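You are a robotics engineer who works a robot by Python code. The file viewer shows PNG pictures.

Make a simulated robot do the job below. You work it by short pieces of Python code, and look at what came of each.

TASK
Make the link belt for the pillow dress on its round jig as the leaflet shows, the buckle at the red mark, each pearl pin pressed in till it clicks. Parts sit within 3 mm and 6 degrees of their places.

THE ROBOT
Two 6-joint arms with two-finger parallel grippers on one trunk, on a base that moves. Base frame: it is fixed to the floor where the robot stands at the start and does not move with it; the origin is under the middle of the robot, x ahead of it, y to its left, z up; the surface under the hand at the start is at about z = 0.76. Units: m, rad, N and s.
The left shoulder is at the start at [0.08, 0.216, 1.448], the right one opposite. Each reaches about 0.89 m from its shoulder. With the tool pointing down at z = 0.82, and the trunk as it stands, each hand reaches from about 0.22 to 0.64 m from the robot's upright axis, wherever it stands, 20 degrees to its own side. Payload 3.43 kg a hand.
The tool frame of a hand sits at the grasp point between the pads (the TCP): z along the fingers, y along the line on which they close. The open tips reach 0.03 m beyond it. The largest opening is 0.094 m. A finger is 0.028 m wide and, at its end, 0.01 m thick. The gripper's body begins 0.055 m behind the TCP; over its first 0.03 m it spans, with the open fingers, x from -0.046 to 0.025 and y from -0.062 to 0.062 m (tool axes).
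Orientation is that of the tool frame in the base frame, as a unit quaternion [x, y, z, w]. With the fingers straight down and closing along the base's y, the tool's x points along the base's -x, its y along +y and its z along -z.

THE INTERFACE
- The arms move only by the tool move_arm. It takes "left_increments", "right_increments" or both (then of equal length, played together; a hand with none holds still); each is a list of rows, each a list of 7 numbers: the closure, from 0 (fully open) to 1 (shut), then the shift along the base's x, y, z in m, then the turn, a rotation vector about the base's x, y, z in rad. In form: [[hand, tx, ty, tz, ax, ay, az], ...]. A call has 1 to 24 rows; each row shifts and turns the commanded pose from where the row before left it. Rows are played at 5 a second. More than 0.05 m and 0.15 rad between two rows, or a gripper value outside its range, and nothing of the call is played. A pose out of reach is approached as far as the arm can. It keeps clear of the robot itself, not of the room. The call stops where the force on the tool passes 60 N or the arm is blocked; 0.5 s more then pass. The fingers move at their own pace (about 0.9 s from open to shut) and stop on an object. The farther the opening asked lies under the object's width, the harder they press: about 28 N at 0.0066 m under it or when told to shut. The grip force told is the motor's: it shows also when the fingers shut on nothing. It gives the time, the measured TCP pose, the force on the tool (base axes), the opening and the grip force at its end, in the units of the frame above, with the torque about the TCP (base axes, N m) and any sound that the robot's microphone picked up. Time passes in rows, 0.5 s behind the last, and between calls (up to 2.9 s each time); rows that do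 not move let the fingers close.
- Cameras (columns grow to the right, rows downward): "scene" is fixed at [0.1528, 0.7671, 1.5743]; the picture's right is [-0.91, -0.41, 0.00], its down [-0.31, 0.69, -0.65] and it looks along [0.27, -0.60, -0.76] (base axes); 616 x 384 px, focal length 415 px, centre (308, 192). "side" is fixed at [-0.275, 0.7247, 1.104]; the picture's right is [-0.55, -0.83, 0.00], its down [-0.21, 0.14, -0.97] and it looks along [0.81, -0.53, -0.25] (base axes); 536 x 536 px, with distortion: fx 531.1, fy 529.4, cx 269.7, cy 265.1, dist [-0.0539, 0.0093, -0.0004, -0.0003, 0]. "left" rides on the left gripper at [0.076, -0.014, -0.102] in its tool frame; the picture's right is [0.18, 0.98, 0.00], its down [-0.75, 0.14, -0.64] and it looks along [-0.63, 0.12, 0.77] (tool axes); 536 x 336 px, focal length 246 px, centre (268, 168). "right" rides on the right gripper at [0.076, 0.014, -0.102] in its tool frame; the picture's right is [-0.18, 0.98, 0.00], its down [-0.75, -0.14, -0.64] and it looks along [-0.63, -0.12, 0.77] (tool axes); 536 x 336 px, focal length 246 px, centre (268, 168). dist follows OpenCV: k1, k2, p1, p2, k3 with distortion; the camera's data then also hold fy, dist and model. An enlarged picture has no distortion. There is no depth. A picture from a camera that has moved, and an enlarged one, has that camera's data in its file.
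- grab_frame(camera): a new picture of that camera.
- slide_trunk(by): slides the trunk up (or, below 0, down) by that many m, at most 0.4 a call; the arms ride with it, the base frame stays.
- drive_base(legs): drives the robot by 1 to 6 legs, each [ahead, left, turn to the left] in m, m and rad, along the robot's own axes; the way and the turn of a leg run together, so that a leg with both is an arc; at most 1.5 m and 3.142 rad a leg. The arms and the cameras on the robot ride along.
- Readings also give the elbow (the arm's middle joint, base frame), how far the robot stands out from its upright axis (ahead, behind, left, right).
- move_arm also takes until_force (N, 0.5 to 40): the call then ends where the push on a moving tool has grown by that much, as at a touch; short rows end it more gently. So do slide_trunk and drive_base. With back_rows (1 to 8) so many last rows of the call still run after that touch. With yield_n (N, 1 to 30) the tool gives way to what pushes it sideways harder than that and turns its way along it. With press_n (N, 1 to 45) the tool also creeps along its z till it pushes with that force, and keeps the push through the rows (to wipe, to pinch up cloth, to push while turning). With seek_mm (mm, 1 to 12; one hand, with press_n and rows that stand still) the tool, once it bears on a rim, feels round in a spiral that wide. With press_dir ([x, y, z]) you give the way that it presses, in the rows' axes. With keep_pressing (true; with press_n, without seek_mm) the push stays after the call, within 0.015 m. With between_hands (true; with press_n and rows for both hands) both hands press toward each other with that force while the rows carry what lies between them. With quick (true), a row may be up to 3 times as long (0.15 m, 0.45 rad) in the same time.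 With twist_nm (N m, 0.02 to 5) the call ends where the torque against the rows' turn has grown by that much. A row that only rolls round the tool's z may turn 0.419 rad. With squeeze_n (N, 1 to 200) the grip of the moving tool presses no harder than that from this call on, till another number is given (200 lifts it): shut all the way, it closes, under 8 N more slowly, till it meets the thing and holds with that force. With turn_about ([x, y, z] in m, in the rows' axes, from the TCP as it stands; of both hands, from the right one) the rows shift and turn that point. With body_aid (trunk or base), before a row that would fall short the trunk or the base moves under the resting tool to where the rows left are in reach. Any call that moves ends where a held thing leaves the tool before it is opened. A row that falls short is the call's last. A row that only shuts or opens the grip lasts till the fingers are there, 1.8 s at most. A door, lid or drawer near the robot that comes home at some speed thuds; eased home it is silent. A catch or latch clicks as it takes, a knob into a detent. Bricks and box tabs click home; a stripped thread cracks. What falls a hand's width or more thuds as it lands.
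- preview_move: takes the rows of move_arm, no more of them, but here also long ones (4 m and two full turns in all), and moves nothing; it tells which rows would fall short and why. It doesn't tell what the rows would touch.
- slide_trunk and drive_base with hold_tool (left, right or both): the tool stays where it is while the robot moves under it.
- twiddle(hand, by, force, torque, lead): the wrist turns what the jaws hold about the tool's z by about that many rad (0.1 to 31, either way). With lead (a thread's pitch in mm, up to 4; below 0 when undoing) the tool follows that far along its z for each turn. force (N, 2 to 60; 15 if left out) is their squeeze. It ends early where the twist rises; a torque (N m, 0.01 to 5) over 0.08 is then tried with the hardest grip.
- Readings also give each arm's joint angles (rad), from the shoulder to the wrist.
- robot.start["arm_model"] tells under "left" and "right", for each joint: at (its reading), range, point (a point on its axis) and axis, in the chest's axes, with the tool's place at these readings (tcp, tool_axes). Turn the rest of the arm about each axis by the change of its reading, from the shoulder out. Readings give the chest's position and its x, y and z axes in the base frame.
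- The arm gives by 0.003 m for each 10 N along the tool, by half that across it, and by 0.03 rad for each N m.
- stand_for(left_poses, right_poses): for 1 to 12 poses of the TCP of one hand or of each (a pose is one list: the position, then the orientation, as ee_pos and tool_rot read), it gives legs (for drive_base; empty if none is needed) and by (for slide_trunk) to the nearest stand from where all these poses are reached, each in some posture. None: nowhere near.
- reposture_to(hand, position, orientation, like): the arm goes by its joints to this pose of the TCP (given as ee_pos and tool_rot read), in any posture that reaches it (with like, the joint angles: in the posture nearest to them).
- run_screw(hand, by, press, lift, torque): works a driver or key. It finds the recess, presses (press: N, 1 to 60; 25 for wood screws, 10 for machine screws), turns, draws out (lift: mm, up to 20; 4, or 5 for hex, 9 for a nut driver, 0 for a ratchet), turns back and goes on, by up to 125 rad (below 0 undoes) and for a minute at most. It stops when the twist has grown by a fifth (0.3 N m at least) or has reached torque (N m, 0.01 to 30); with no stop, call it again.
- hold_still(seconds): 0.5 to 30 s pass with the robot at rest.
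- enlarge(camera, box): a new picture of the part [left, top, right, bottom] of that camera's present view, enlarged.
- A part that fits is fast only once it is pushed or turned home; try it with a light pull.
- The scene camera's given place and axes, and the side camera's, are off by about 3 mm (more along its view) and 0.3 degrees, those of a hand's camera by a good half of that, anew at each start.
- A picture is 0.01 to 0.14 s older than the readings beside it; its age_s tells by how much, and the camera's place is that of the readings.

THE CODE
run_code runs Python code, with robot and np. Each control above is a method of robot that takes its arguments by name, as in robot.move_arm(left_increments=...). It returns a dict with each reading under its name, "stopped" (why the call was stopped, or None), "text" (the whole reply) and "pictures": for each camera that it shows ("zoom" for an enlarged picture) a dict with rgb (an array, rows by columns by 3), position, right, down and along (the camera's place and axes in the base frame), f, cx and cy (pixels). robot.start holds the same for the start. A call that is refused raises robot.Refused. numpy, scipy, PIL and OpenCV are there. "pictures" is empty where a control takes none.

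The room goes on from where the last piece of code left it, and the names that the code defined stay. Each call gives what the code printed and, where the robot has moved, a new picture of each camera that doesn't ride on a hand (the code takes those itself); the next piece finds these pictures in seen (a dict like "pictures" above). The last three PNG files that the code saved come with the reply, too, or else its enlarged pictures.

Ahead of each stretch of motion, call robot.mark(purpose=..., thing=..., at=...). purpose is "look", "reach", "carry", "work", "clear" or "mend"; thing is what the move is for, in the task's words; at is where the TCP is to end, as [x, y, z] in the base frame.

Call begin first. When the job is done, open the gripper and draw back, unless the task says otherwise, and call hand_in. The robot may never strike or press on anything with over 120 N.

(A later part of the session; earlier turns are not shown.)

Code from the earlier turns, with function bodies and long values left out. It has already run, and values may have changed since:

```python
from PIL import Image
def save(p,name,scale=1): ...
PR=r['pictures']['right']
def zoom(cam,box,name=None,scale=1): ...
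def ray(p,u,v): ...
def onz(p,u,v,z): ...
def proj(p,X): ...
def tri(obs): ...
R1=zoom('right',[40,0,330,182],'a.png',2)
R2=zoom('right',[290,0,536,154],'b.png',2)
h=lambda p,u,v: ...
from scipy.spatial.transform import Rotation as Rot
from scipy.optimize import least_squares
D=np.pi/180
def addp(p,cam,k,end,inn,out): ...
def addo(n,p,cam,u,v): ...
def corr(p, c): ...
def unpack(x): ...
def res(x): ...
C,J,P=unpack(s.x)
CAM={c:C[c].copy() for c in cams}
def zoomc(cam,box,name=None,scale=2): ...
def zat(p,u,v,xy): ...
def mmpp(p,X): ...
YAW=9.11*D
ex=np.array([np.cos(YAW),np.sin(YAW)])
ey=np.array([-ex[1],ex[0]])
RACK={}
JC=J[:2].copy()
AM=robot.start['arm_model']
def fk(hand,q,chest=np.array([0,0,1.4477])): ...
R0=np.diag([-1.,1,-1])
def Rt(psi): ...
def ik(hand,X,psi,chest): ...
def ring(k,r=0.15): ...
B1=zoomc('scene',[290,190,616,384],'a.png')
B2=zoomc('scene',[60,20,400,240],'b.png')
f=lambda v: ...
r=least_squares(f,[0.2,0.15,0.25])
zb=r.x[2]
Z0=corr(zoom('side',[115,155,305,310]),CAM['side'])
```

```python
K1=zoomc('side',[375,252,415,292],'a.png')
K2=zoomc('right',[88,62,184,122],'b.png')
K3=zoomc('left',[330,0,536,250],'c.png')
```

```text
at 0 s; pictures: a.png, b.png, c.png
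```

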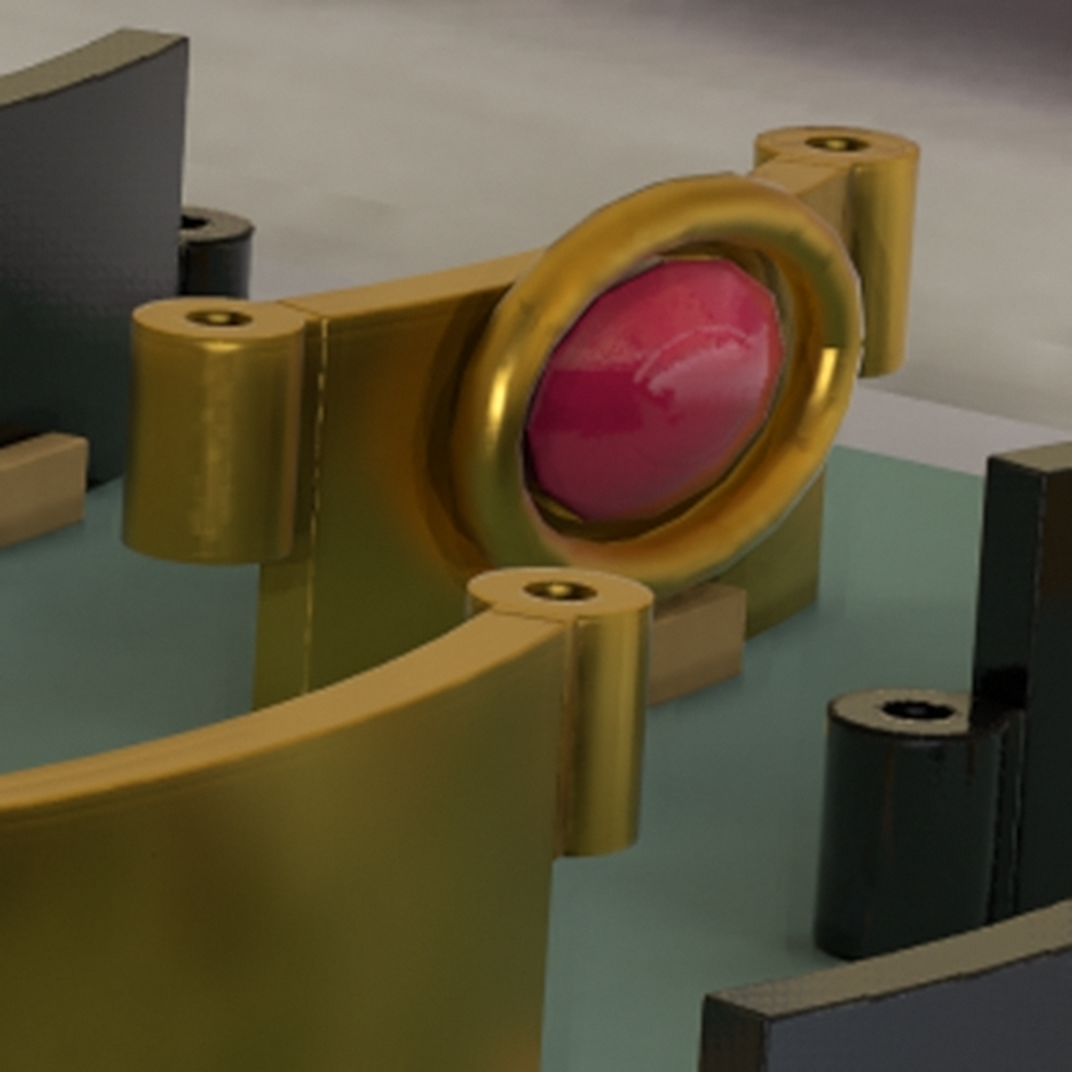

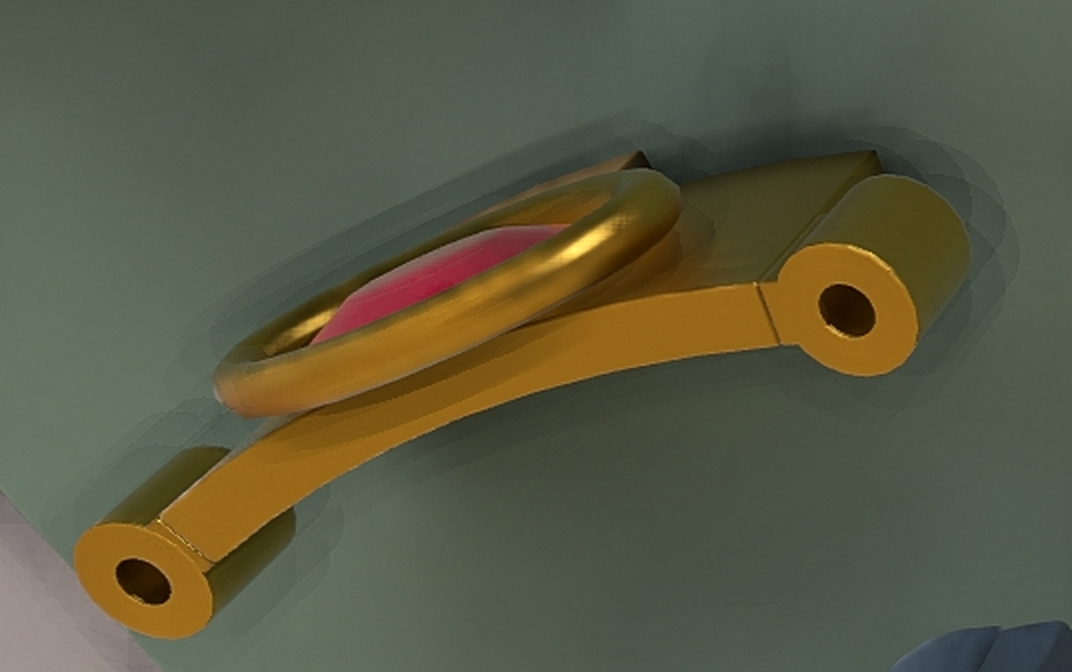

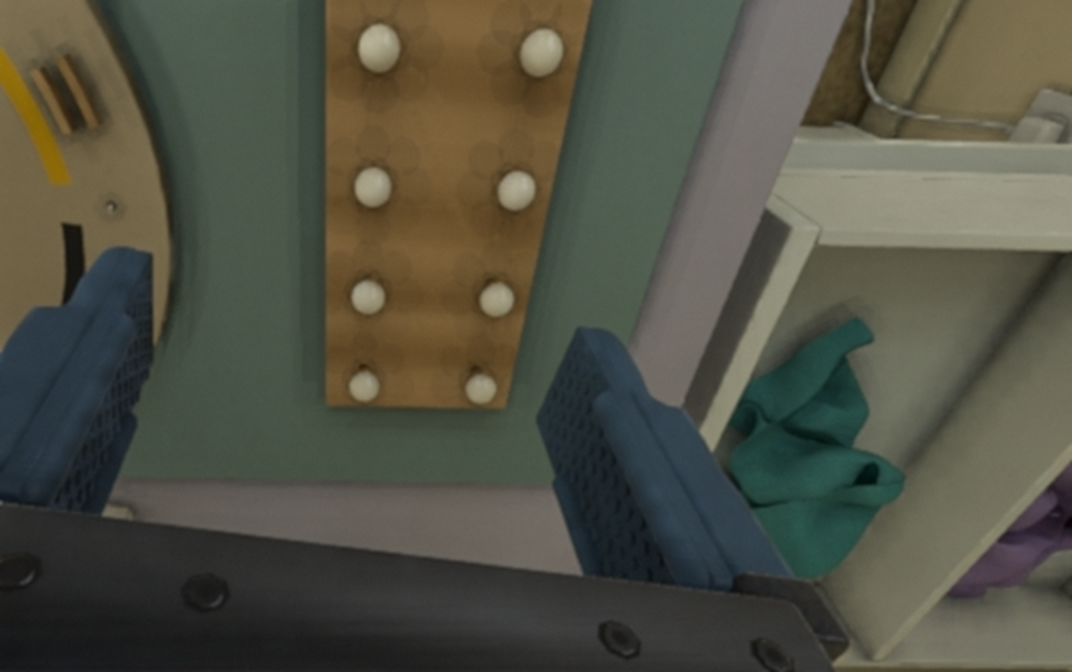

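```python
import itertools
def mid(n): return RACK[n]-0.00734*ex
def best(links,places,p0,f0):
    out=[]
    for lp in itertools.permutations(links):
        for kp in itertools.permutations(places):
            st={f0:(0,[])}; p=p0
            for n,k in zip(lp,kp):
                ns={}
                d1=np.linalg.norm(mid(n)-p); d2=np.linalg.norm(ring(k)-mid(n))
                for f,(c,hist) in st.items():
                    for fp in (-90,90):
                        for w in (-360,0,360):
                            fq=fp+36*k+w
                            if abs(fq)>130: continue
                            cc=c+max(d1/0.04,abs(fp-f)/8)+max(d2/0.04,abs(fq-fp)/8)+0.3*(d1+d2)/0.04+0.3*(abs(fp-f)+abs(fq-fp))/8
                            if fq not in ns or cc<ns[fq][0]: ns[fq]=(cc,hist+[(n,fp,k,fq)])
                st=ns; p=ring(k)
            out+=list(st.values())
    out.sort(key=lambda a:a[0]); return out
b=best(['N0','N2','N4','F1','F3'],[1,3,5,7,9],np.array([0.53,0.0]),-9)
for x in b[:4]: print(x)
g=best(['N1','N3','F0','F4'],[2,4,6,8],ring(0),90)
for x in g[:2]: print(x)
g=best(['N1','N3','F0','F4'],[2,4,6,8],ring(0),-90)
for x in g[:2]: print(x)
```

```text
(np.float64(152.46976019750295), [('F1', -90, 3, 18), ('F3', 90, 7, -18), ('N4', -90, 5, 90), ('N2', 90, 1, 126), ('N0', 90, 9, 54)])
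(np.float64(152.67689151564647), [('F3', -90, 3, 18), ('F1', 90, 7, -18), ('N4', -90, 5, 90), ('N2', 90, 1, 126), ('N0', 90, 9, 54)])
(np.float64(153.46579970653042), [('F3', -90, 5, 90), ('N4', 90, 7, -18), ('N2', -90, 3, 18), ('F1', 90, 1, 126), ('N0', 90, 9, 54)])
(np.float64(153.67370096360725), [('F1', 90, 5, -90), ('N4', -90, 9, -126), ('N0', -90, 1, -54), ('N2', -90, 3, 18), ('F3', 90, 7, -18)])
(np.float64(128.61105942287642), [('N1', 90, 6, -54), ('F4', -90, 2, -18), ('F0', -90, 4, 54), ('N3', 90, 8, 18)])
(np.float64(129.22595243663764), [('F0', 90, 6, -54), ('N1', -90, 2, -18), ('F4', -90, 4, 54), ('N3', 90, 8, 18)])
(np.float64(130.6421334623333), [('F0', -90, 2, -18), ('F4', -90, 4, 54), ('N3', 90, 8, 18), ('N1', 90, 6, -54)])
(np.float64(131.27149839158272), [('N1', -90, 2, -18), ('F4', -90, 4, 54), ('N3', 90, 8, 18), ('F0', 90, 6, -54)])
at 0 s; pictures: none, as the robot has not moved
```

```python
LOG=[]
def brief(r,hand):
    R=Rot.from_quat(r[hand+'_tool_rot']).as_matrix(); e=Rot.from_matrix(R@R0.T).as_euler('zyx')/D
    s='t=%.1f pos %s yaw %.2f tilt %.2f %.2f F %s T %s w %.4f gf %.1f chest %s stop=%s'%(r['clock'],r[hand+'_ee_pos'],e[0],e[1],e[2],r[hand+'_wrist_force'],r[hand+'_ft_torque'],r[hand+'_gripper_width'],r[hand+'_gripper_force'],r['chest position'],r['stopped'])
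    known=set(robot.start)|{'text'}
    extra={k:v for k,v in r.items() if k not in known}
    print(s,extra if extra else '')
robot.mark(purpose='reach',thing='black link',at=[*mid('N2'),0.875])
r=robot.drive_base(legs=[[0.012,0.188,0.159]],hold_tool='right'); LOG.append(r); print(r['text'])
r=robot.slide_trunk(by=1.335-r['chest position'][2]); LOG.append(r); print(r['text'])
```

```text
clock: 4.5
left_ee_pos: [0.3374, 0.7116, 0.9872]
left_tool_rot: [-0.078, 0.997, -0.001, 0.0]
left_wrist_force: [-0.1, 0.3, 0.3]
left_ft_torque: [-0.05, -0.01, -0.02]
left_gripper_width: 0.0939
left_gripper_force: 0.1
left_joint angles: [0.641, 0.216, 0.0, 1.759, 0.0, -1.976, -0.641]
left_elbow: [0.1241, 0.4942, 1.1032]
right_ee_pos: [0.5317, -0.0036, 0.9878]
right_tool_rot: [0.001, 1.0, 0.0, -0.001]
right_wrist_force: [0.1, -0.2, -0.3]
right_ft_torque: [0.02, 0.02, 0.01]
right_gripper_width: 0.0941
right_gripper_force: 0.1
right_joint angles: [0.129, 0.218, 0.0, 1.754, -0.002, -1.974, 0.026]
right_elbow: [0.2264, -0.0118, 1.1038]
trunk travel left (down, up): [-0.78, 0.06]
robot x, y, heading: [0.0004, 0.1844, 0.15]
stands out: [0.546, 0.354, 0.528, 0.358]
chest position: [-0.0019, 0.186, 1.4482]
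chest axes: [[0.988, 0.1547, -0.0002], [-0.1547, 0.988, 0.0005], [0.0003, -0.0005, 1.0]]
clock: 6.5
left_ee_pos: [0.338, 0.7131, 0.8747]
left_tool_rot: [-0.078, 0.997, -0.001, 0.0]
left_wrist_force: [-0.8, 1.1, 0.2]
left_ft_torque: [0.04, 0.02, 0.01]
left_gripper_width: 0.0939
left_gripper_force: 0.0
left_joint angles: [0.641, 0.216, 0.0, 1.758, 0.0, -1.976, -0.641]
left_elbow: [0.1217, 0.4916, 0.9918]
right_ee_pos: [0.5308, -0.0033, 0.8741]
right_tool_rot: [0.001, 1.0, 0.0, 0.0]
right_wrist_force: [0.0, 0.3, 0.5]
right_ft_torque: [0.01, 0.03, -0.02]
right_gripper_width: 0.0941
right_gripper_force: 0.1
right_joint angles: [0.131, 0.218, 0.0, 1.754, -0.002, -1.972, 0.026]
right_elbow: [0.2223, -0.0105, 0.9892]
trunk travel left (down, up): [-0.667, 0.173]
robot x, y, heading: [0.0004, 0.1844, 0.15]
stands out: [0.546, 0.354, 0.529, 0.358]
chest position: [-0.0026, 0.1853, 1.3354]
chest axes: [[0.988, 0.1547, -0.0001], [-0.1547, 0.988, 0.0], [0.0001, 0.0, 1.0]]
at 6 s; pictures: scene, side
```

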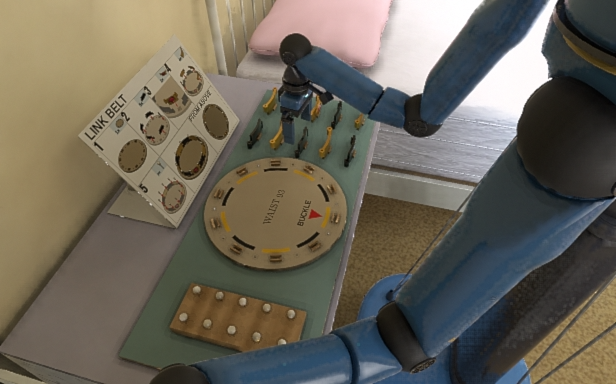

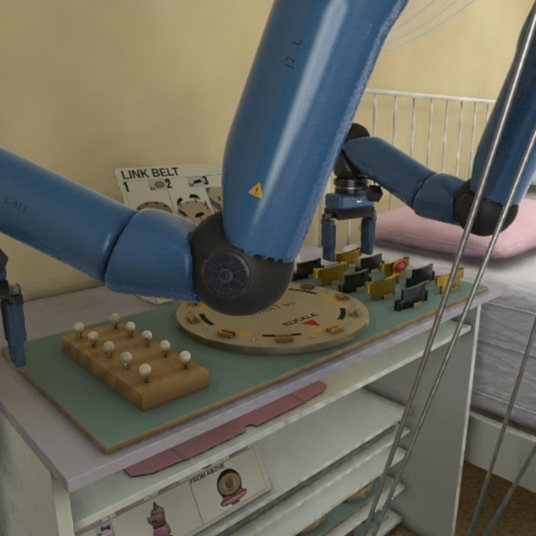

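```python
PIC0=robot.grab_frame(camera='right')['pictures']['right']; save(PIC0,'c.png',2)
PIC0z=[zoom('right',b) for b in ([0,0,268,168],[268,0,536,168])]
SJ=zoomc('scene',[185,152,375,272])
def yaw_of(r,hand): return Rot.from_matrix(Rot.from_quat(r[hand+'_tool_rot']).as_matrix()@R0.T).as_euler('zyx')[0]
CMD={'right':dict(p=np.array([0.5312,-0.0034,0.8745]),psi=-0.001,g=0.0)}
HIST=[]
def play(hand,poses,**kw):
    """poses: list of (xyz,psi,closure), absolute; sends increments"""
    c=CMD[hand]; rows=[]; p=c['p'].copy(); psi=c['psi']
    for X,ps_,g in poses:
        X=np.array(X,float); d=X-p
        assert np.linalg.norm(d)<=0.0499 and abs(ps_-psi)<=0.1499,(d,ps_-psi)
        rows.append([float(np.clip(g,0,1)),*map(float,d),0.,0.,float(ps_-psi)]); p=X; psi=ps_
    r=robot.move_arm(**{hand+'_increments':rows},**kw)
    c['p']=p; c['psi']=psi; c['g']=poses[-1][2]
    LOG.append(r); HIST.append(dict(hand=hand,p=p.copy(),psi=psi,r=r,kw=kw))
    brief(r,hand); print('   read-cmd mm',(np.array(r[hand+'_ee_pos'])-p)*1000)
    tail=r['text'].split('chest axes')[1].split('\n',1)
    if len(tail)>1 and tail[1].strip(): print('   ',tail[1].strip())
    head=r['text'].split('clock:')[0].strip()
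    if head: print('   ',head)
    return r
def ss(t): t=np.clip(t,0,1); return t*t*(3-2*t)
def trap(t,a=0.25):
    t=np.clip(t,0,1); v=1/(1-a)
    return np.where(t<a,v*t*t/(2*a),np.where(t>1-a,1-v*(1-t)**2/(2*a),v*(t-a/2)))
def glide(hand,X,psi,g,n=None,vmax=0.035,wmax=0.14):
    c=CMD[hand]; X=np.array(X,float)
    if n is None: n=int(max(2,np.ceil(max(np.linalg.norm(X-c['p'])/vmax,abs(psi-c['psi'])/wmax)/0.75)))
    return [(c['p']+(X-c['p'])*trap(i/n),c['psi']+(psi-c['psi'])*float(trap(i/n)),g) for i in range(1,n+1)]
GOPEN=1-0.030/0.094
ZPRE=0.853
robot.mark(purpose='reach',thing='black link',at=[*mid('N2'),ZPRE])
r=play('right',glide('right',[*mid('N2'),ZPRE],YAW-90*D,GOPEN))
print(r['pictures'].keys())
PIC1=robot.grab_frame(camera='right')['pictures']['right']; save(PIC1,'a.png',2)
Z1=zoom('right',[130,0,380,157],'b.png',2)
for p in (PIC0,PIC1): print({k:v for k,v in p.items() if k!='rgb'})
```

```text
t=9.5 pos [0.5227, -0.0304, 0.8529] yaw -80.92 tilt 0.07 -0.09 F [0.8, 0.7, 0.0] T [0.04, -0.03, 0.01] w 0.0306 gf 0.0 chest [-0.0025, 0.1853, 1.3354] stop=None {"right joints allow a turn about the tool's z of": [1.571, -4.363]}
   read-cmd mm [-1.2696 -0.621  -0.1   ]
dict_keys([])
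{'position': array([0.4543, 0.0102, 0.9792]), 'right': array([ 0.1845,  0.9828, -0.0024]), 'down': array([ 0.7541, -0.14  ,  0.6417]), 'along': array([ 0.6303, -0.1202, -0.767 ]), 'f': 246.1, 'cx': 268.0, 'cy': 168.0, 'age_s': 0.037}
{'position': array([0.5251, 0.0474, 0.9558]), 'right': array([ 0.9996, -0.026 , -0.0054]), 'down': array([-0.0165, -0.7666,  0.642 ]), 'along': array([-0.0208, -0.6416, -0.7667]), 'f': 246.1, 'cx': 268.0, 'cy': 168.0, 'age_s': 0.029}
at 10 s; pictures: scene, side, c.png, a.png, b.png
```

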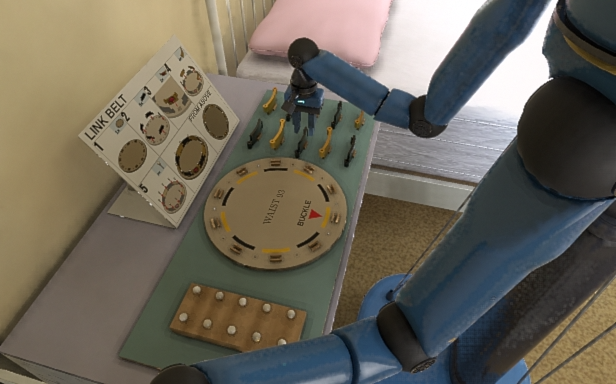

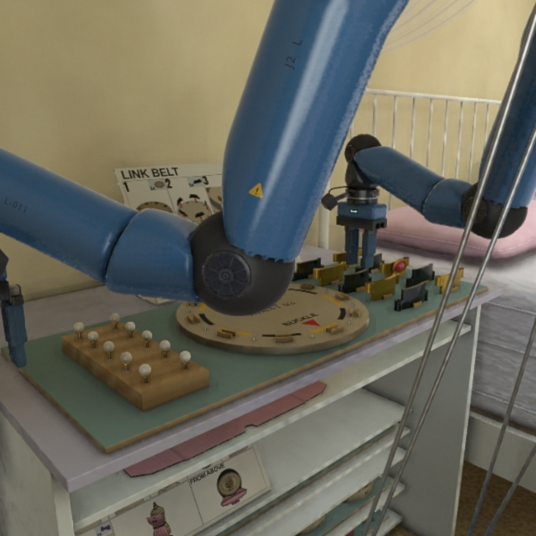

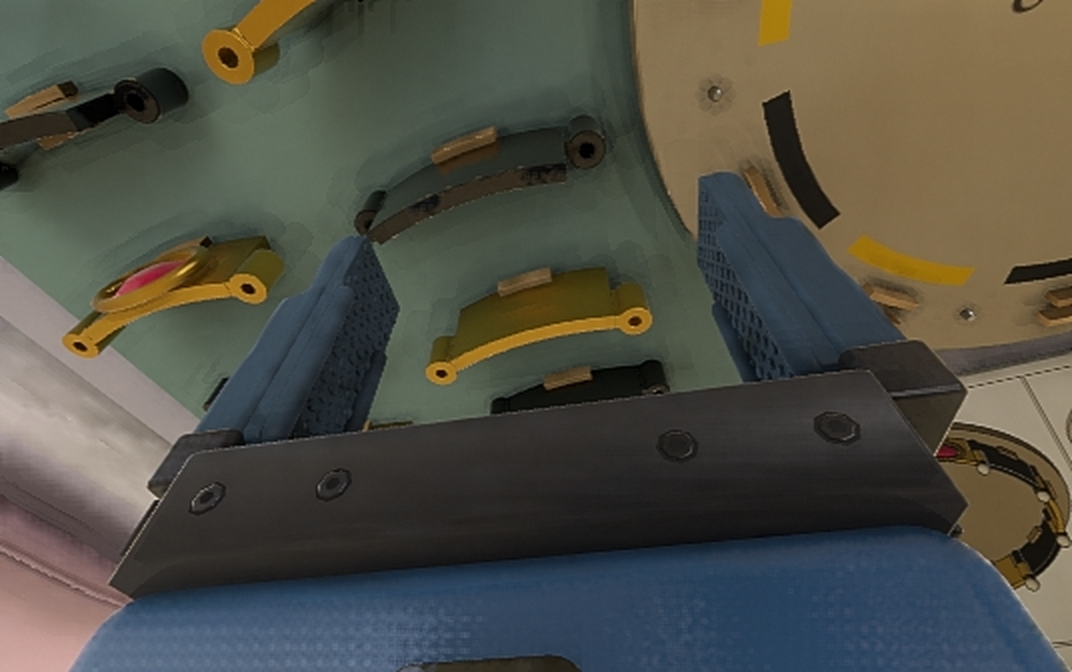

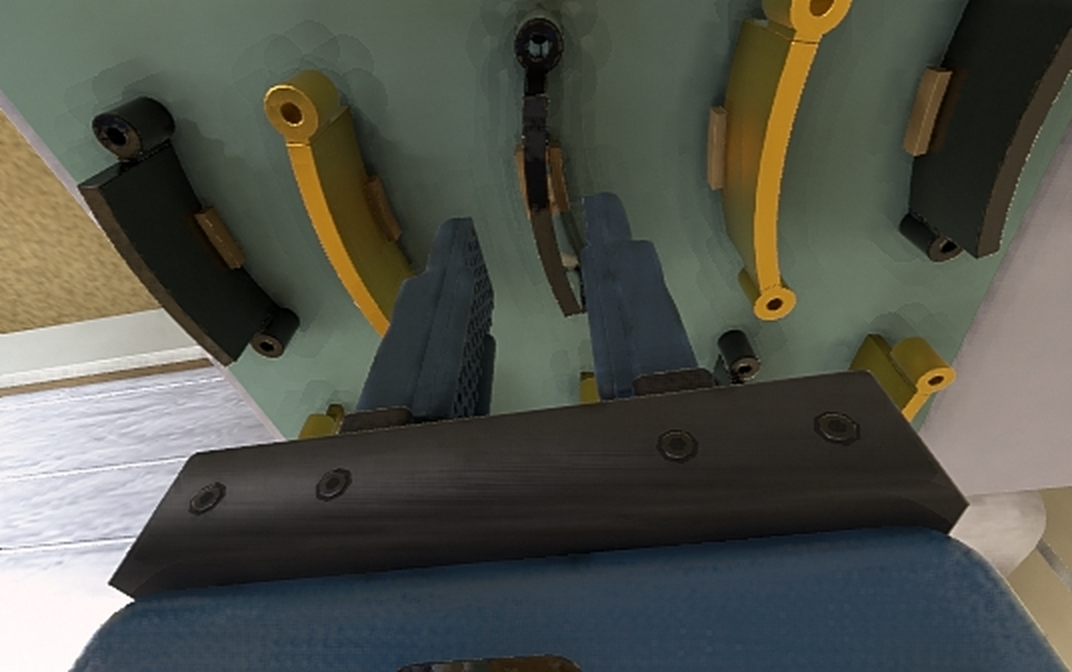

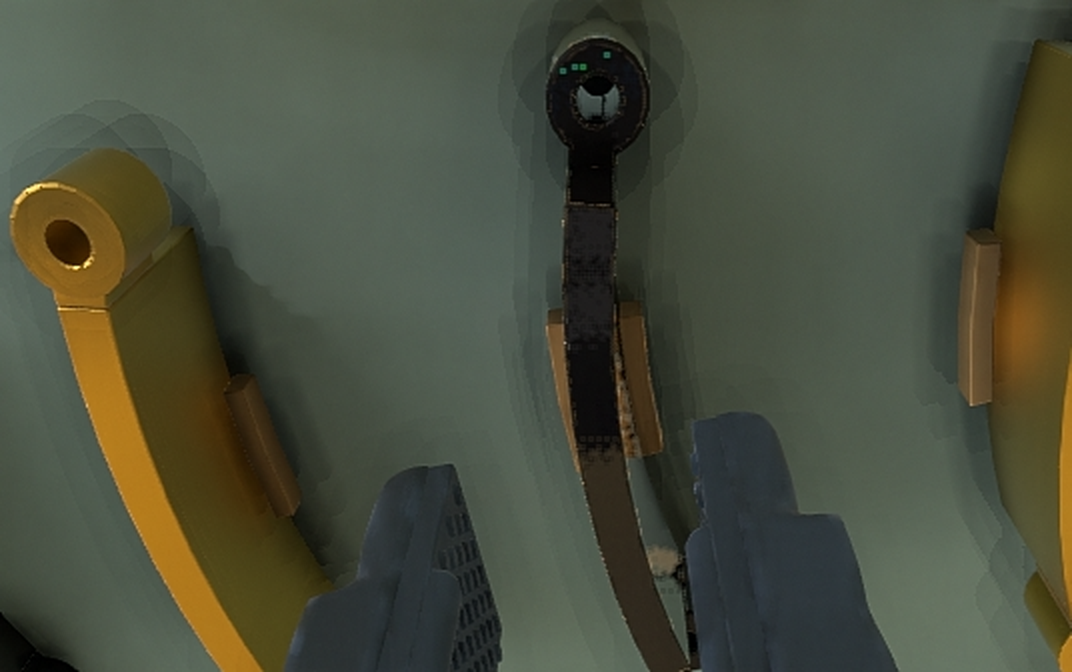

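```python
import cv2
from scipy.ndimage import map_coordinates, gaussian_filter
ZM=0.7682; ZJ=0.7822
def camM(p): 
    M=np.stack([p['right'],p['down'],p['along']],1); U,_,Vt=np.linalg.svd(M); return U@Vt
def setcam(p,pos,M):
    q=dict(p); q['position']=np.array(pos); q['right'],q['down'],q['along']=M.T; return q
def circ(c,r,n=24,a0=0,a1=2*np.pi):
    a=a0+(np.arange(n)+0.5)/n*(a1-a0)
    return np.stack([c[0]+r*np.cos(a),c[1]+r*np.sin(a),np.full(n,c[2])],1), np.stack([-np.sin(a),np.cos(a),0*a],1)
def seg(A,B,n=4):
    A=np.array(A);B=np.array(B);t=(np.arange(n)+1)/(n+1)
    return A+t[:,None]*(B-A), np.tile((B-A)/np.linalg.norm(B-A),(n,1))
def cat(L): return np.concatenate([l[0] for l in L]),np.concatenate([l[1] for l in L])
RK=0.0072; RH=0.0028; HA=14.8*D
def link_edges(m,a,z0,gold,ends=(1,-1),plate=True):
    """m: xy of plate middle, a: outward direction"""
    c=np.array(m)-0.15*np.array([np.cos(a),np.sin(a)]); L=[]
    pol=lambda r,t,z: np.array([c[0]+r*np.cos(t),c[1]+r*np.sin(t),z])
    zt=z0+0.04; zk=zt if gold else z0+0.0198
    if plate:
        for r in (0.147,0.153): L.append(circ([*c,zt],r,24,a-HA,a+HA))
    for e in ends:
        k=pol(0.15,a+e*18*D,zk); t0=a+e*18*D+e*90*D
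        L.append(circ(k,RK,20,t0-140*D,t0+140*D)); L.append(circ(k,RH,14))
        if not gold and plate: L.append(seg(pol(0.147,a+e*HA,zt),pol(0.153,a+e*HA,zt),3))
    return cat(L)
def jig_edges(ks=range(10),rim=False):
    L=[]
    for k in ks:
        a=J[3]+k*36*D
        for r in (0.125,0.134): L.append(circ([*JC,ZJ],r,14,a-13*D,a+13*D))
        for e in (1,-1):
            u=np.array([np.cos(a+e*14*D),np.sin(a+e*14*D)]); L.append(seg([*(JC+0.125*u),ZJ],[*(JC+0.134*u),ZJ],6))
    return cat(L)
def find_edges(p,X,T,Lpx,thr=6,sig=0.8):
    key='_sm%g'%sig
    if key not in p: p[key]=gaussian_filter(p['rgb'].astype(float),(sig,sig,0))
    im=p[key]; H,W=im.shape[:2]
    uv=proj(p,X); t=proj(p,X+T*1e-4)-uv; t/=np.linalg.norm(t,axis=1)[:,None]+1e-12; nrm=np.stack([-t[:,1],t[:,0]],1)
    s=np.arange(-Lpx-1,Lpx+1.01,0.25)
    prof=0
    for o in (-1,0,1):
        q=uv[:,None,:]+s[None,:,None]*nrm[:,None,:]+o*t[:,None,:]-0.5
        prof=prof+np.stack([map_coordinates(im[...,c],[q[...,1],q[...,0]],order=1,mode='nearest') for c in range(3)],-1)/3
    g=np.linalg.norm(prof[:,4:]-prof[:,:-4],axis=2); sc=s[2:-2]
    i=np.argmax(g*np.exp(-0.5*(sc/(Lpx*0.9))**2),1); ar=np.arange(len(X))
    off=np.zeros(len(X))
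    for j in ar:
        a_=i[j]
        while a_+1<len(sc) and g[j,a_+1]>g[j,a_]: a_+=1
        while a_>0 and g[j,a_-1]>g[j,a_]: a_-=1
        i[j]=a_; lo,hi=max(0,a_-4),min(len(sc),a_+5); w=np.clip(g[j,lo:hi]-0.6*g[j,a_],0,None); off[j]=(w*sc[lo:hi]).sum()/(w.sum()+1e-9)
    ok=(g[ar,i]>thr)&(i>0)&(i<len(sc)-1)&(uv[:,0]>3)&(uv[:,0]<W-3)&(uv[:,1]>3)&(uv[:,1]<H-3)&((X-p['position'])@p['along']>0.02)
    return uv+off[:,None]*nrm,nrm,ok
def fit(model,x0,sx,Ls=(5,3,2,2),fs=0.4,mask=None):
    """model(x)->list of (pic,X,T); sx prior sigmas about x0"""
    x=np.array(x0,float); x0=x.copy(); sx=np.array(sx,float)
    for Lpx in Ls:
        ms=model(x); obs=[]
        for p,X,T in ms:
            uv,n,ok=find_edges(p,X,T,Lpx)
            if mask is not None: ok&=mask(p,X)
            obs.append((uv,n,ok))
        def f(y):
            xx=x0+y*sx
            return np.concatenate([(((proj(p,X)-uv)*n).sum(1))[ok]/fs for (p,X,T),(uv,n,ok) in zip(model(xx),obs)]+[y*0.5])
        s=least_squares(f,(x-x0)/sx,loss='cauchy',f_scale=max(1,Lpx/2.5),diff_step=None,x_scale=1.0,max_nfev=30); x=x0+s.x*sx
    e=s.fun[:-len(x)]*fs; cov=np.linalg.inv(s.jac.T@s.jac+1e-9*np.eye(len(x)))
    return x,dict(n=len(e),inl=int((abs(e)<0.7).sum()),med=float(np.median(abs(e))),sd=np.sqrt(np.diag(cov))*sx)
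def overlay(p,Xs,name,scale=2,cols=[(255,0,0),(0,255,255),(255,0,255),(0,255,0)]):
    im=np.ascontiguousarray(np.array(Image.fromarray(p['rgb']).resize((p['rgb'].shape[1]*scale,p['rgb'].shape[0]*scale),Image.LANCZOS)))
    for X,c in zip(Xs,cols):
        X=np.atleast_2d(X); X=X[(X-p['position'])@p['along']>0.02]
        for u,v in proj(p,X)*scale-0.5:
            if abs(u)<5000 and abs(v)<5000: cv2.circle(im,(int(u*16),int(v*16)),20,c,-1,cv2.LINE_AA,4)
    Image.fromarray(im).save(name)
GOLD={'N1','N3','F0','F2','F4'}
def rack_edges(ns): return cat([link_edges(mid(n),YAW+np.pi,ZM,n in GOLD) for n in ns])
# nominal mount
for p,X,psi in ((PR,[0.5311,0,0.9877],0),(PIC0,[0.5312,-0.0034,0.8745],-0.001),(PIC1,CMD['right']['p'],CMD['right']['psi'])):
    print(Rt(psi).T@(p['position']-X),(Rt(psi).T@camM(p)).T.ravel())
def pnp(p,obs):
    f=lambda c: np.concatenate([proj(corr(p,c),X)-np.array(uv)/2 for X,uv in obs])
    s=least_squares(f,np.zeros(6),x_scale=[.001]*6); print(np.round(s.fun,1)); return s.x
def kn(n,e): return np.r_[RACK[n]+(0.04635 if e=='a' else -0.04635)*ey,ZM+(0.04 if n in GOLD else 0.0198)]
def pc_(k,e,o): a=J[3]+k*36*D+e*14*D; return np.r_[JC+(0.134 if o else 0.125)*np.array([np.cos(a),np.sin(a)]),ZJ]
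c0=pnp(PIC0,[(kn('N1','b'),(228,57)),(kn('F2','a'),(246,288)),(kn('F2','b'),(80,344)),(kn('N3','a'),(635,320)),(kn('N3','b'),(441,372)),(kn('N2','a'),(587,150)),(kn('F1','a'),(134,102)),(pc_(2,1,0),(788,41)),(pc_(2,1,1),(760,46)),(pc_(3,-1,0),(789,90)),(pc_(3,1,1),(823,229)),(pc_(4,1,0),(974,268)),(pc_(5,-1,1),(1005,284))])
c1=pnp(PIC1,[(kn('N1','a'),(290,113)),(kn('N3','b'),(773,302)),(kn('F4','a'),(934,379)),(kn('N0','a'),(115,135)),(kn('N0','b'),(267,345)),(kn('N2','a'),(540,46)),(kn('N4','b'),(945,248)),(kn('F3','a'),(744,369))])
print(c0[:3]*1000,c0[3:]/D); print(c1[:3]*1000,c1[3:]/D)
overlay(corr(PIC0,c0),[rack_edges(RACK)[0],jig_edges()[0]],'a.png'); overlay(corr(PIC1,c1),[rack_edges(RACK)[0]],'b.png'); overlay(corr(Z1,c1),[rack_edges(RACK)[0]],'c.png')
```

```text
[ 0.0772  0.0139 -0.103 ] [-0.1842  0.9829  0.0001 -0.7541 -0.1413 -0.6414 -0.6304 -0.1182  0.7672]
[ 0.0769  0.0135 -0.1047] [-0.1835  0.983   0.0024 -0.7542 -0.1392 -0.6417 -0.6304 -0.1196  0.767 ]
[ 0.076   0.0133 -0.1028] [-0.1839  0.9829  0.0054 -0.7543 -0.1376 -0.642  -0.6302 -0.1221  0.7667]
[-0.3  0.1  0.7  0.1 -0.1  0.5 -0.4  0.8 -0.2  0.4 -0.4  0.2  0.8 -0.4  0.4 -1.7  0.4 -0.   0.4  0.3 -1.5  0.1  0.5  0.3 -0.7 -0. ]
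[ 0.5 -0.2  0.3  1.1 -0.4  0.4  0.2 -0.1 -0.5  0.2 -0.5  0.2  0.5 -1.1 -0.4 -0.6]
[ 1.1694 -3.2439  4.5623] [-0.5095  0.0771 -0.0919]
[-1.3732 -0.5468  3.888 ] [-0.2663  0.3725  0.0018]
at 10 s; pictures: a.png, b.png, c.png
```

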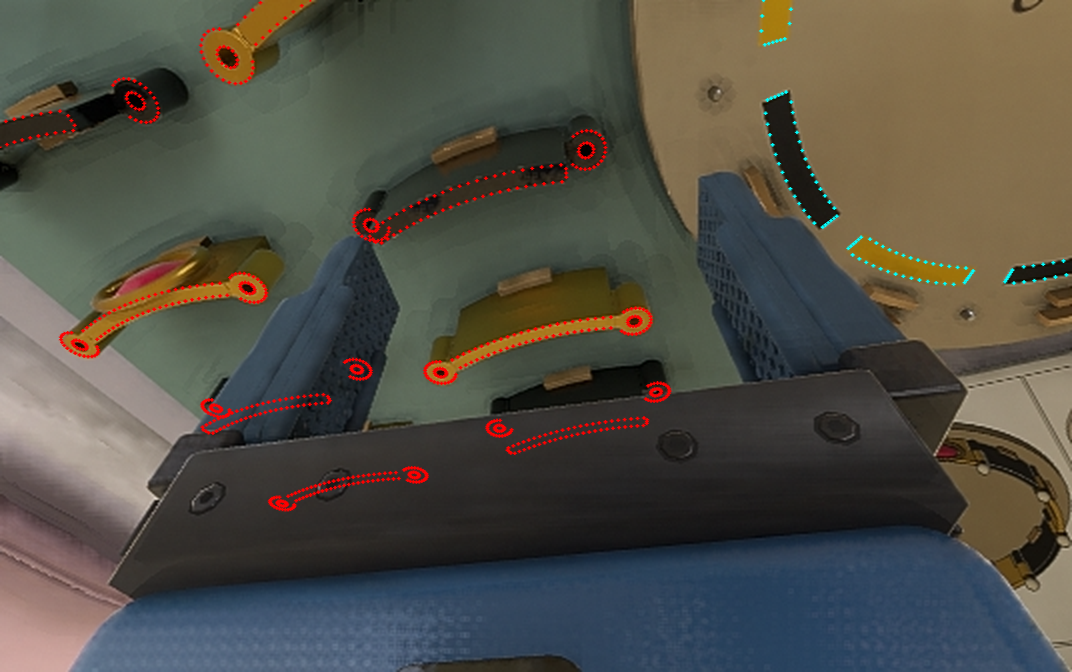

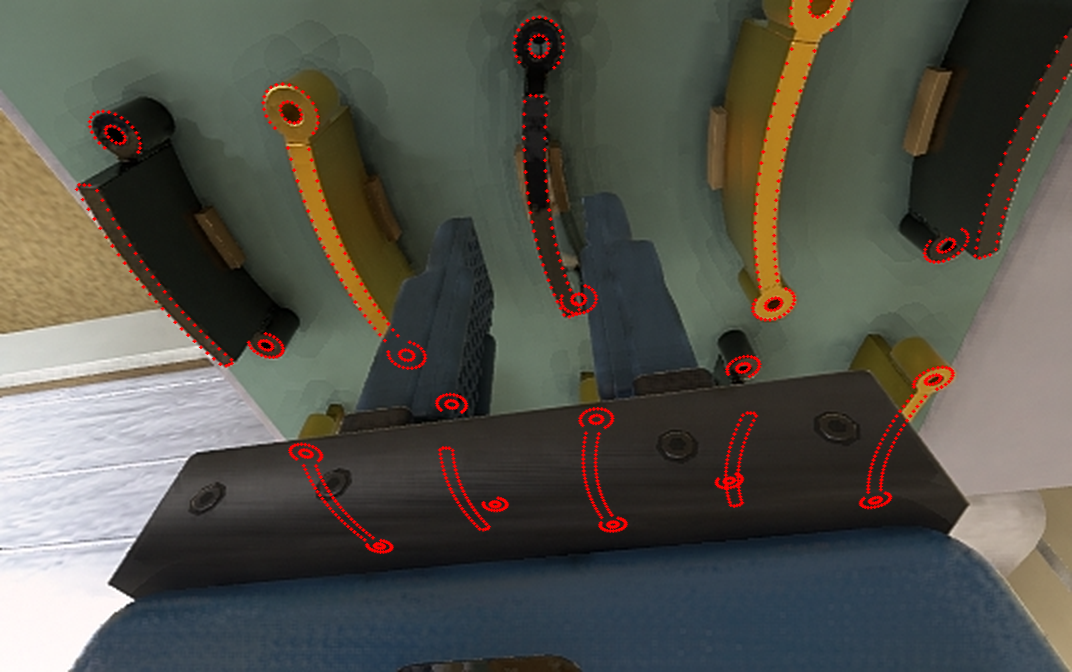

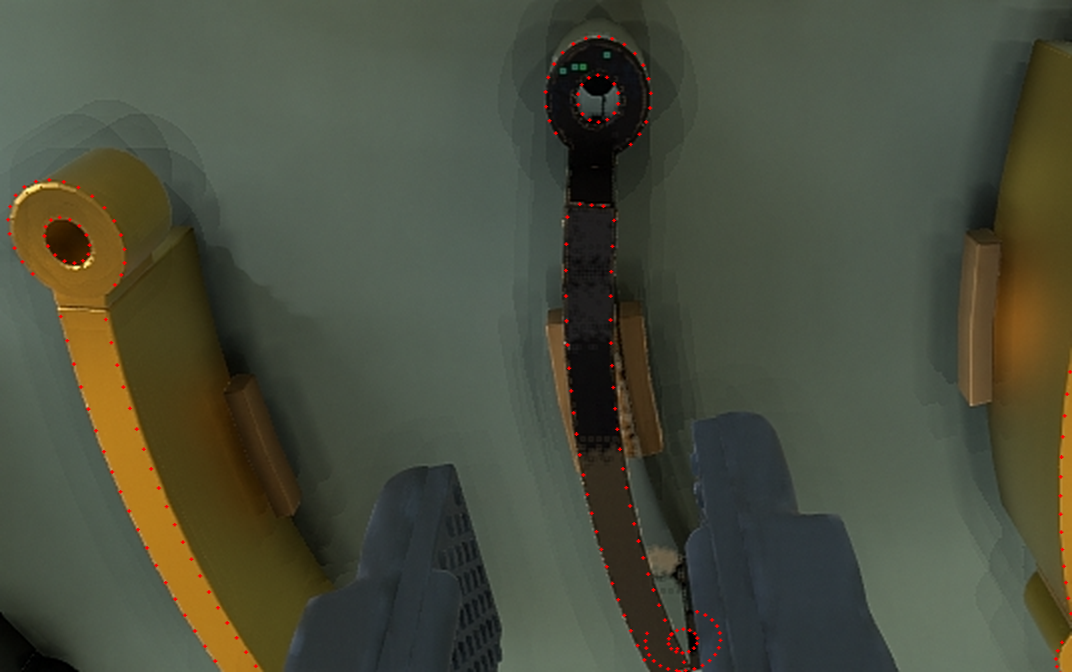

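```python
PIC1z=[zoom('right',b) for b in ([0,0,268,168],[268,0,536,168])]
ZF=zoom('right',[200,85,340,173],'a.png',2)
save(PIC0z[0],'b.png',2); save(PIC0z[1],'c.png',2)
```

```text
at 10 s; pictures: a.png, b.png, c.png
```

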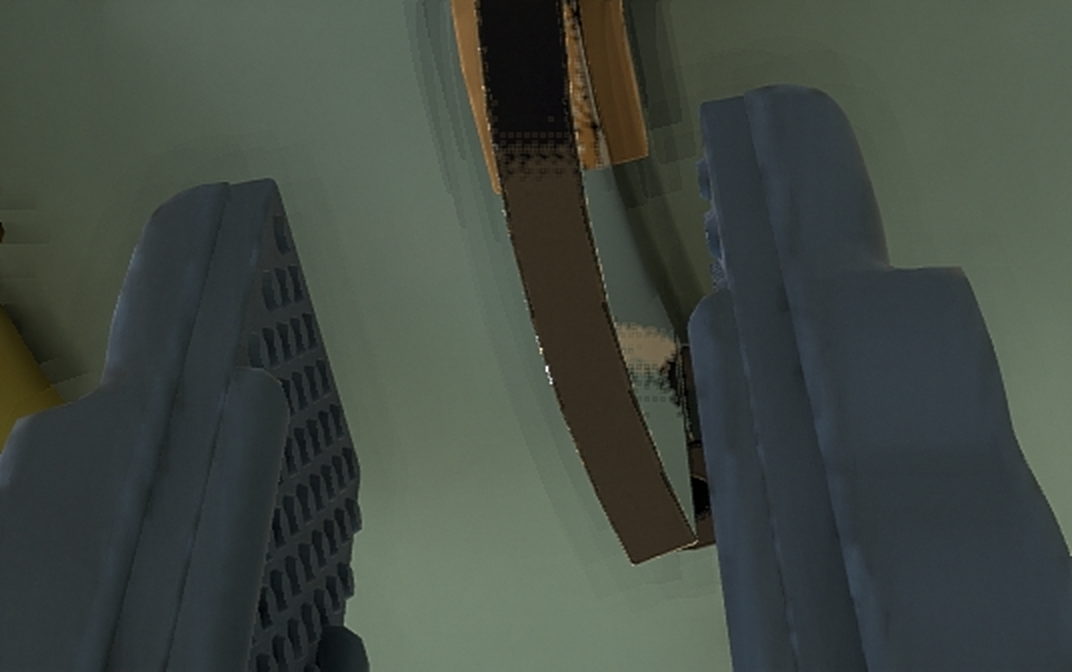

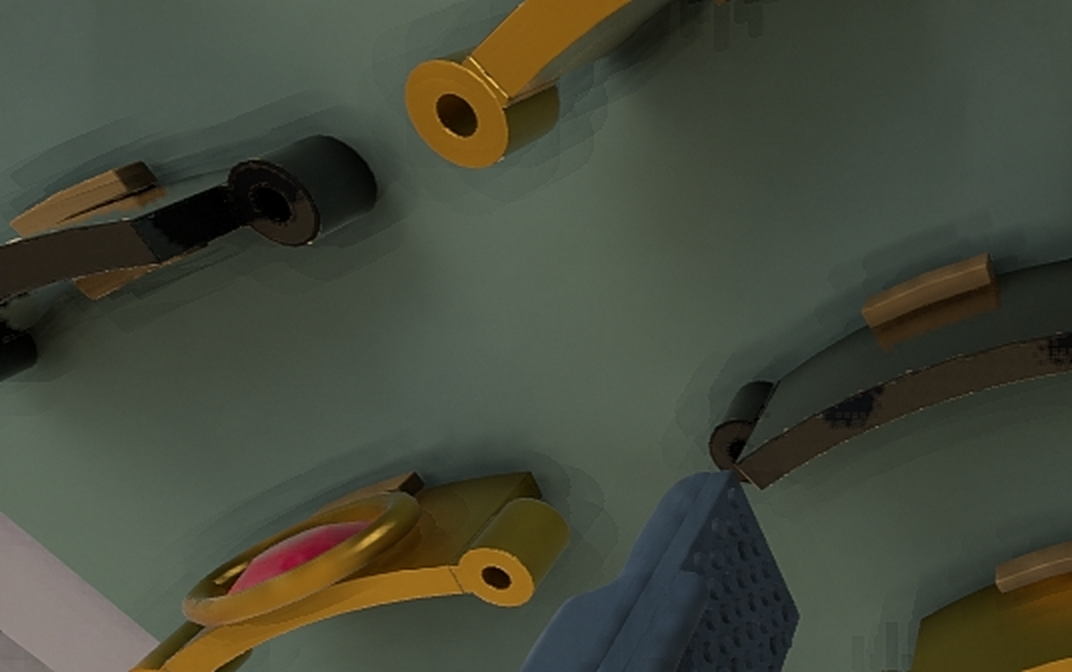

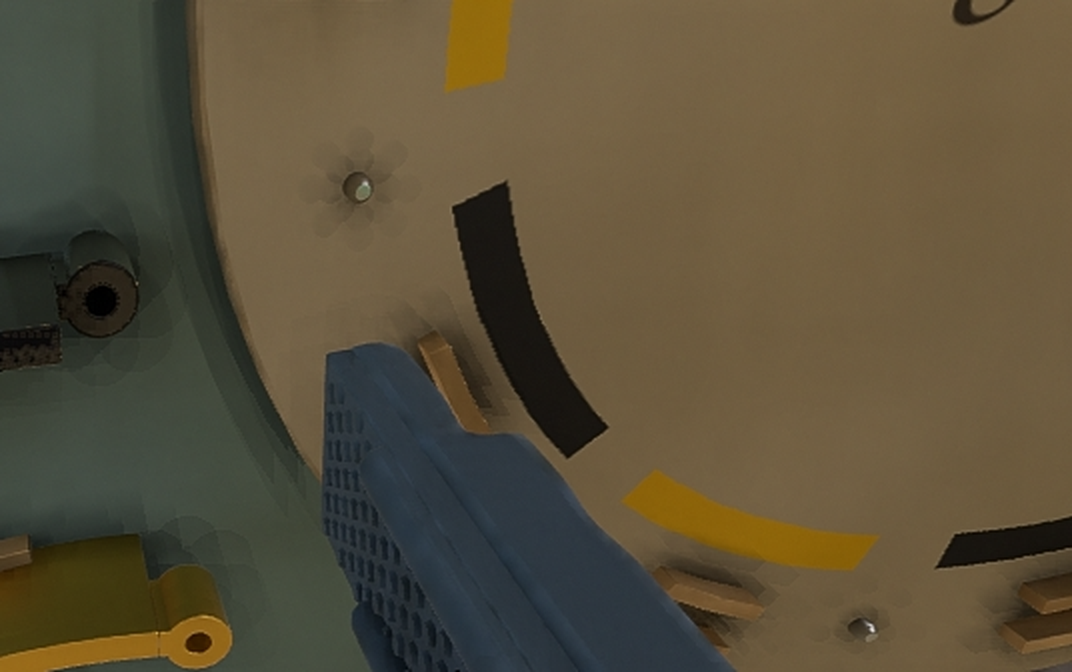

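```python
TH=0.003; KH=0.0198
def link_edges(m,a,z0,gold,ends=(1,-1),plate=True,span=(-1,1)):
    c=np.array(m)-0.15*np.array([np.cos(a),np.sin(a)]); L=[]
    pol=lambda r,t,z: np.array([c[0]+r*np.cos(t),c[1]+r*np.sin(t),z])
    zt=z0+0.04; zk=zt if gold else z0+KH
    if plate:
        for r in (0.15-TH,0.15+TH): L.append(circ([*c,zt],r,24,a+span[0]*HA,a+span[1]*HA))
    for e in ends:
        k=pol(0.15,a+e*18*D,zk); t0=a+e*18*D+e*90*D
        L.append(circ(k,RK,20,t0-140*D,t0+140*D))
        if gold: L.append(circ(k,RH,14))
        elif plate: L.append(seg(pol(0.15-TH,a+e*HA,zt),pol(0.15+TH,a+e*HA,zt),5))
    return cat(L)
from matplotlib.path import Path
```

```text
Traceback (most recent call last):
  File "code22", line 15, in <module>
    from matplotlib.path import Path
ModuleNotFoundError: No module named 'matplotlib'
at 10 s; pictures: none, as the robot has not moved
```

```python
def gmask(p,X,hand='right'):
    if '_gm' not in p:
        im=gaussian_filter(p['rgb'].astype(float),(1,1,0)); H,W=im.shape[:2]
        m=((im[...,2]>im[...,0]*1.25+4)&(im[...,2]>im[...,1]*1.08+2)).astype(np.uint8)
        m=cv2.morphologyEx(m,cv2.MORPH_OPEN,np.ones((3,3))); m=cv2.morphologyEx(m,cv2.MORPH_CLOSE,np.ones((9,9)))
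        poly=np.array([(40,336),(72,240),(85,215),(200,202),(310,182),(420,170),(465,168),(487,195),(490,265),(536,320),(536,336)],float)
        if p.get('hand',hand)=='left': poly[:,0]=536-poly[:,0]
        poly=(poly-[268,168])/246.1*p['f']+[p['cx'],p['cy']]
        cv2.fillPoly(m,[poly.astype(np.int32)],1)
        p['_gm']=cv2.dilate(m,np.ones((7,7)))
    uv=proj(p,X).astype(int); H,W=p['_gm'].shape
    return p['_gm'][np.clip(uv[:,1],0,H-1),np.clip(uv[:,0],0,W-1)]==0
def prep(p):
    p['_sm0.8']=gaussian_filter(p['rgb'].astype(float),(0.8,0.8,0)); gmask(p,np.zeros((1,3))); return p
sets=[([R1,R2],CAM['right']),(PIC0z,c0),(PIC1z+[Z1],c1)]
for ps_,_ in sets:
    for p in ps_: prep(p)
RACK0={k:v.copy() for k,v in RACK.items()}; JC0=JC.copy(); J3=J[3]
def model(x):
    global TH,RK,RH,HA,KH,ZJ,JC
    TH,RK,RH,HA,KH,ZJ=x[18:24]; JC=JC0+x[24:26]; J[3]=J3+x[26]
    E=[link_edges(RACK0[n]-0.00734*ex+(x[27]*ex+x[28]*ey if n[0]=='F' else 0),YAW+np.pi,ZM,n in GOLD) for n in RACK0]
    X,T=cat(E+[jig_edges()]); out=[]
    for i,(ps_,_) in enumerate(sets):
        for p in ps_: out.append((corr(p,x[6*i:6*i+6]),X,T))
    return out
x0=np.r_[np.concatenate([s_[1] for s_ in sets]),0.003,0.0072,0.0028,14.8*D,0.0198,0.7822,0,0,0,0,0]
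x,info=fit(model,x0,np.r_[[.003,.003,.003,.01,.01,.01]*3,.0005,.0005,.0005,.005,.0005,.001,.002,.002,.005,.001,.001],Ls=(4,3,2),mask=gmask)
ms=model(x); print(info['n'],info['inl'],info['med'])
print('dims',x[18:24]*1000,x[21]/D,'jig',x[24:26]*1000,x[26]/D,'Frow',x[27:]*1000); print(info['sd'][18:]*1000)
TCPS=[([0.5311,0,0.9877],0),([0.5312,-0.0034,0.8745],-0.001),(CMD['right']['p'],CMD['right']['psi'])]
for i,(ps_,_) in enumerate(sets):
    q=corr(ps_[0],x[6*i:6*i+6]); X,psi=TCPS[i]
    print(x[6*i:6*i+3]*1000,x[6*i+3:6*i+6]/D,'mount',Rt(psi).T@(q['position']-X),(Rt(psi).T@camM(q)).T.ravel())
overlay(ms[4][0],[ms[4][1]],'a.png');overlay(ms[3][0],[ms[3][1]],'b.png')
```

```text
1771 1565 0.20848342879875853
dims [  3.3751   7.1627   2.7256 256.3797  19.8418 782.1484] 14.689475897356294 jig [ 0.5066 -0.0859] -0.03212656229325079 Frow [-0.0672  0.1052]
[0.0086 0.0111 0.018  0.2743 0.0507 0.195  0.1079 0.0912 0.5349 0.0427 0.0546]
[1.2691 0.1954 3.9179] [-0.0113  0.011   0.0156] mount [ 0.0743  0.0147 -0.1001] [-0.1843  0.9829 -0.0002 -0.7539 -0.1415 -0.6415 -0.6306 -0.118   0.7671]
[ 0.8505 -1.1404  4.8656] [0.0953 0.0533 0.1171] mount [ 0.0746  0.0139 -0.1002] [-0.1845  0.9828  0.0004 -0.7549 -0.1415 -0.6404 -0.6293 -0.1184  0.768 ]
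[-0.7214 -0.3776  3.9164] [-0.1712  0.0856  0.0419] mount [ 0.074   0.0122 -0.0996] [-0.1836  0.983   0.0038 -0.7523 -0.138  -0.6442 -0.6328 -0.1211  0.7648]
at 10 s; pictures: a.png, b.png
```

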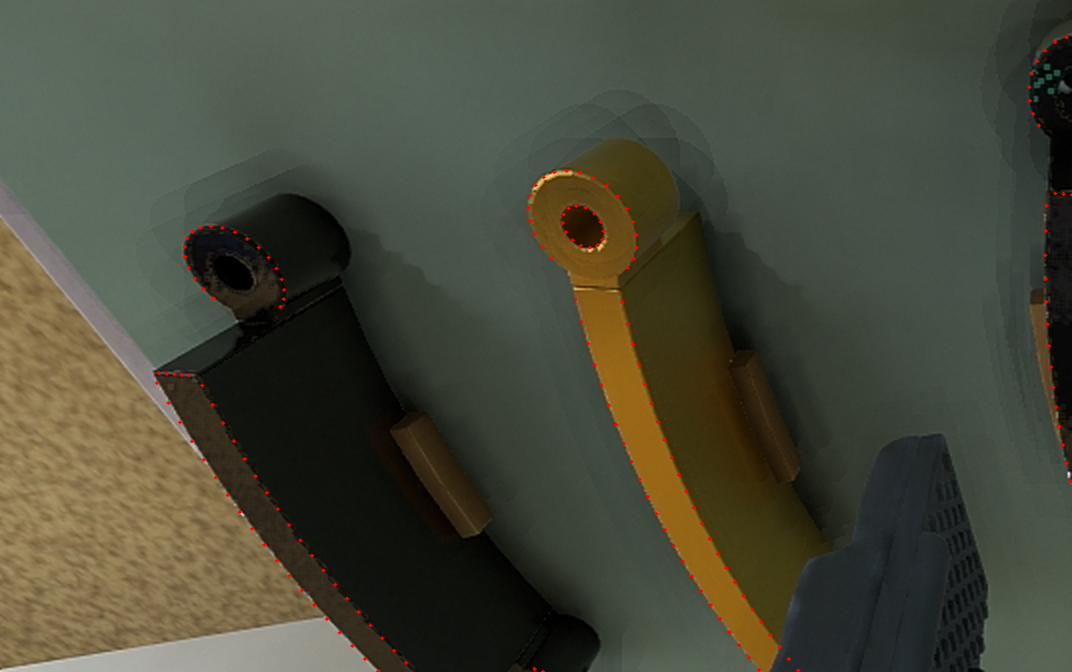

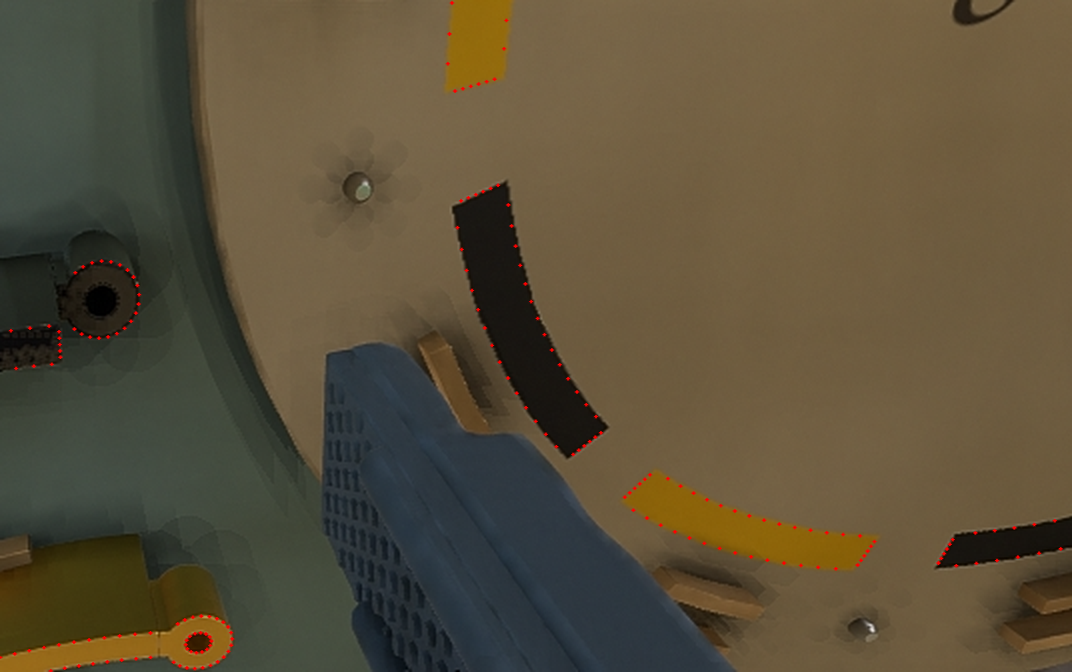

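```python
XF=x.copy()
for n in RACK0: RACK[n]=RACK0[n]+(x[27]*ex+x[28]*ey if n[0]=='F' else 0)
Ms=[Rt(TCPS[i][1]).T@camM(corr(sets[i][0][0],x[6*i:6*i+6])) for i in range(3)]
MR=Rot.from_matrix(Ms[:2]).mean().as_matrix(); print(MR.T)
fo=[(PIC0z[0],1,-1,0.094,(730,471)),(PIC0z[0],-1,-1,0.094,(799,617)),(PIC0z[1],1,1,0.094,(327,353)),(PIC0z[1],-1,1,0.094,(323,523)),(ZF,1,-1,0.0305,(274,179)),(ZF,-1,-1,0.0305,(360,470)),(ZF,1,1,0.0305,(701,102))]
def f(v):
    M=MR@Rot.from_rotvec(v[5:8]).as_matrix()
    return np.concatenate([proj(setcam(p,v[:3],M),[sx_*v[3],sy*(w/2+v[4]),0.03])-np.array(uv)/2 for p,sx_,sy,w,uv in fo]+[v[5:8]/0.002])
s=least_squares(f,[0.075,0.014,-0.1,0.012,0,0,0,0],x_scale=[.001]*8); print(s.x*1000,np.round(s.fun,1))
```

```text
[[-0.1844  0.9829  0.0001]
 [-0.7544 -0.1415 -0.641 ]
 [-0.63   -0.1182  0.7676]]
[ 72.7798  13.8478 -99.4097  13.4864   0.7664   0.0055   0.2537   0.5152] [ 1.1 -0.3 -0.2 -0.4  0.6 -0.2  0.3 -0.1 -0.4 -0.4 -0.2  0.4 -0.4  0.5  0.   0.1  0.3]
at 10 s; pictures: none, as the robot has not moved
```

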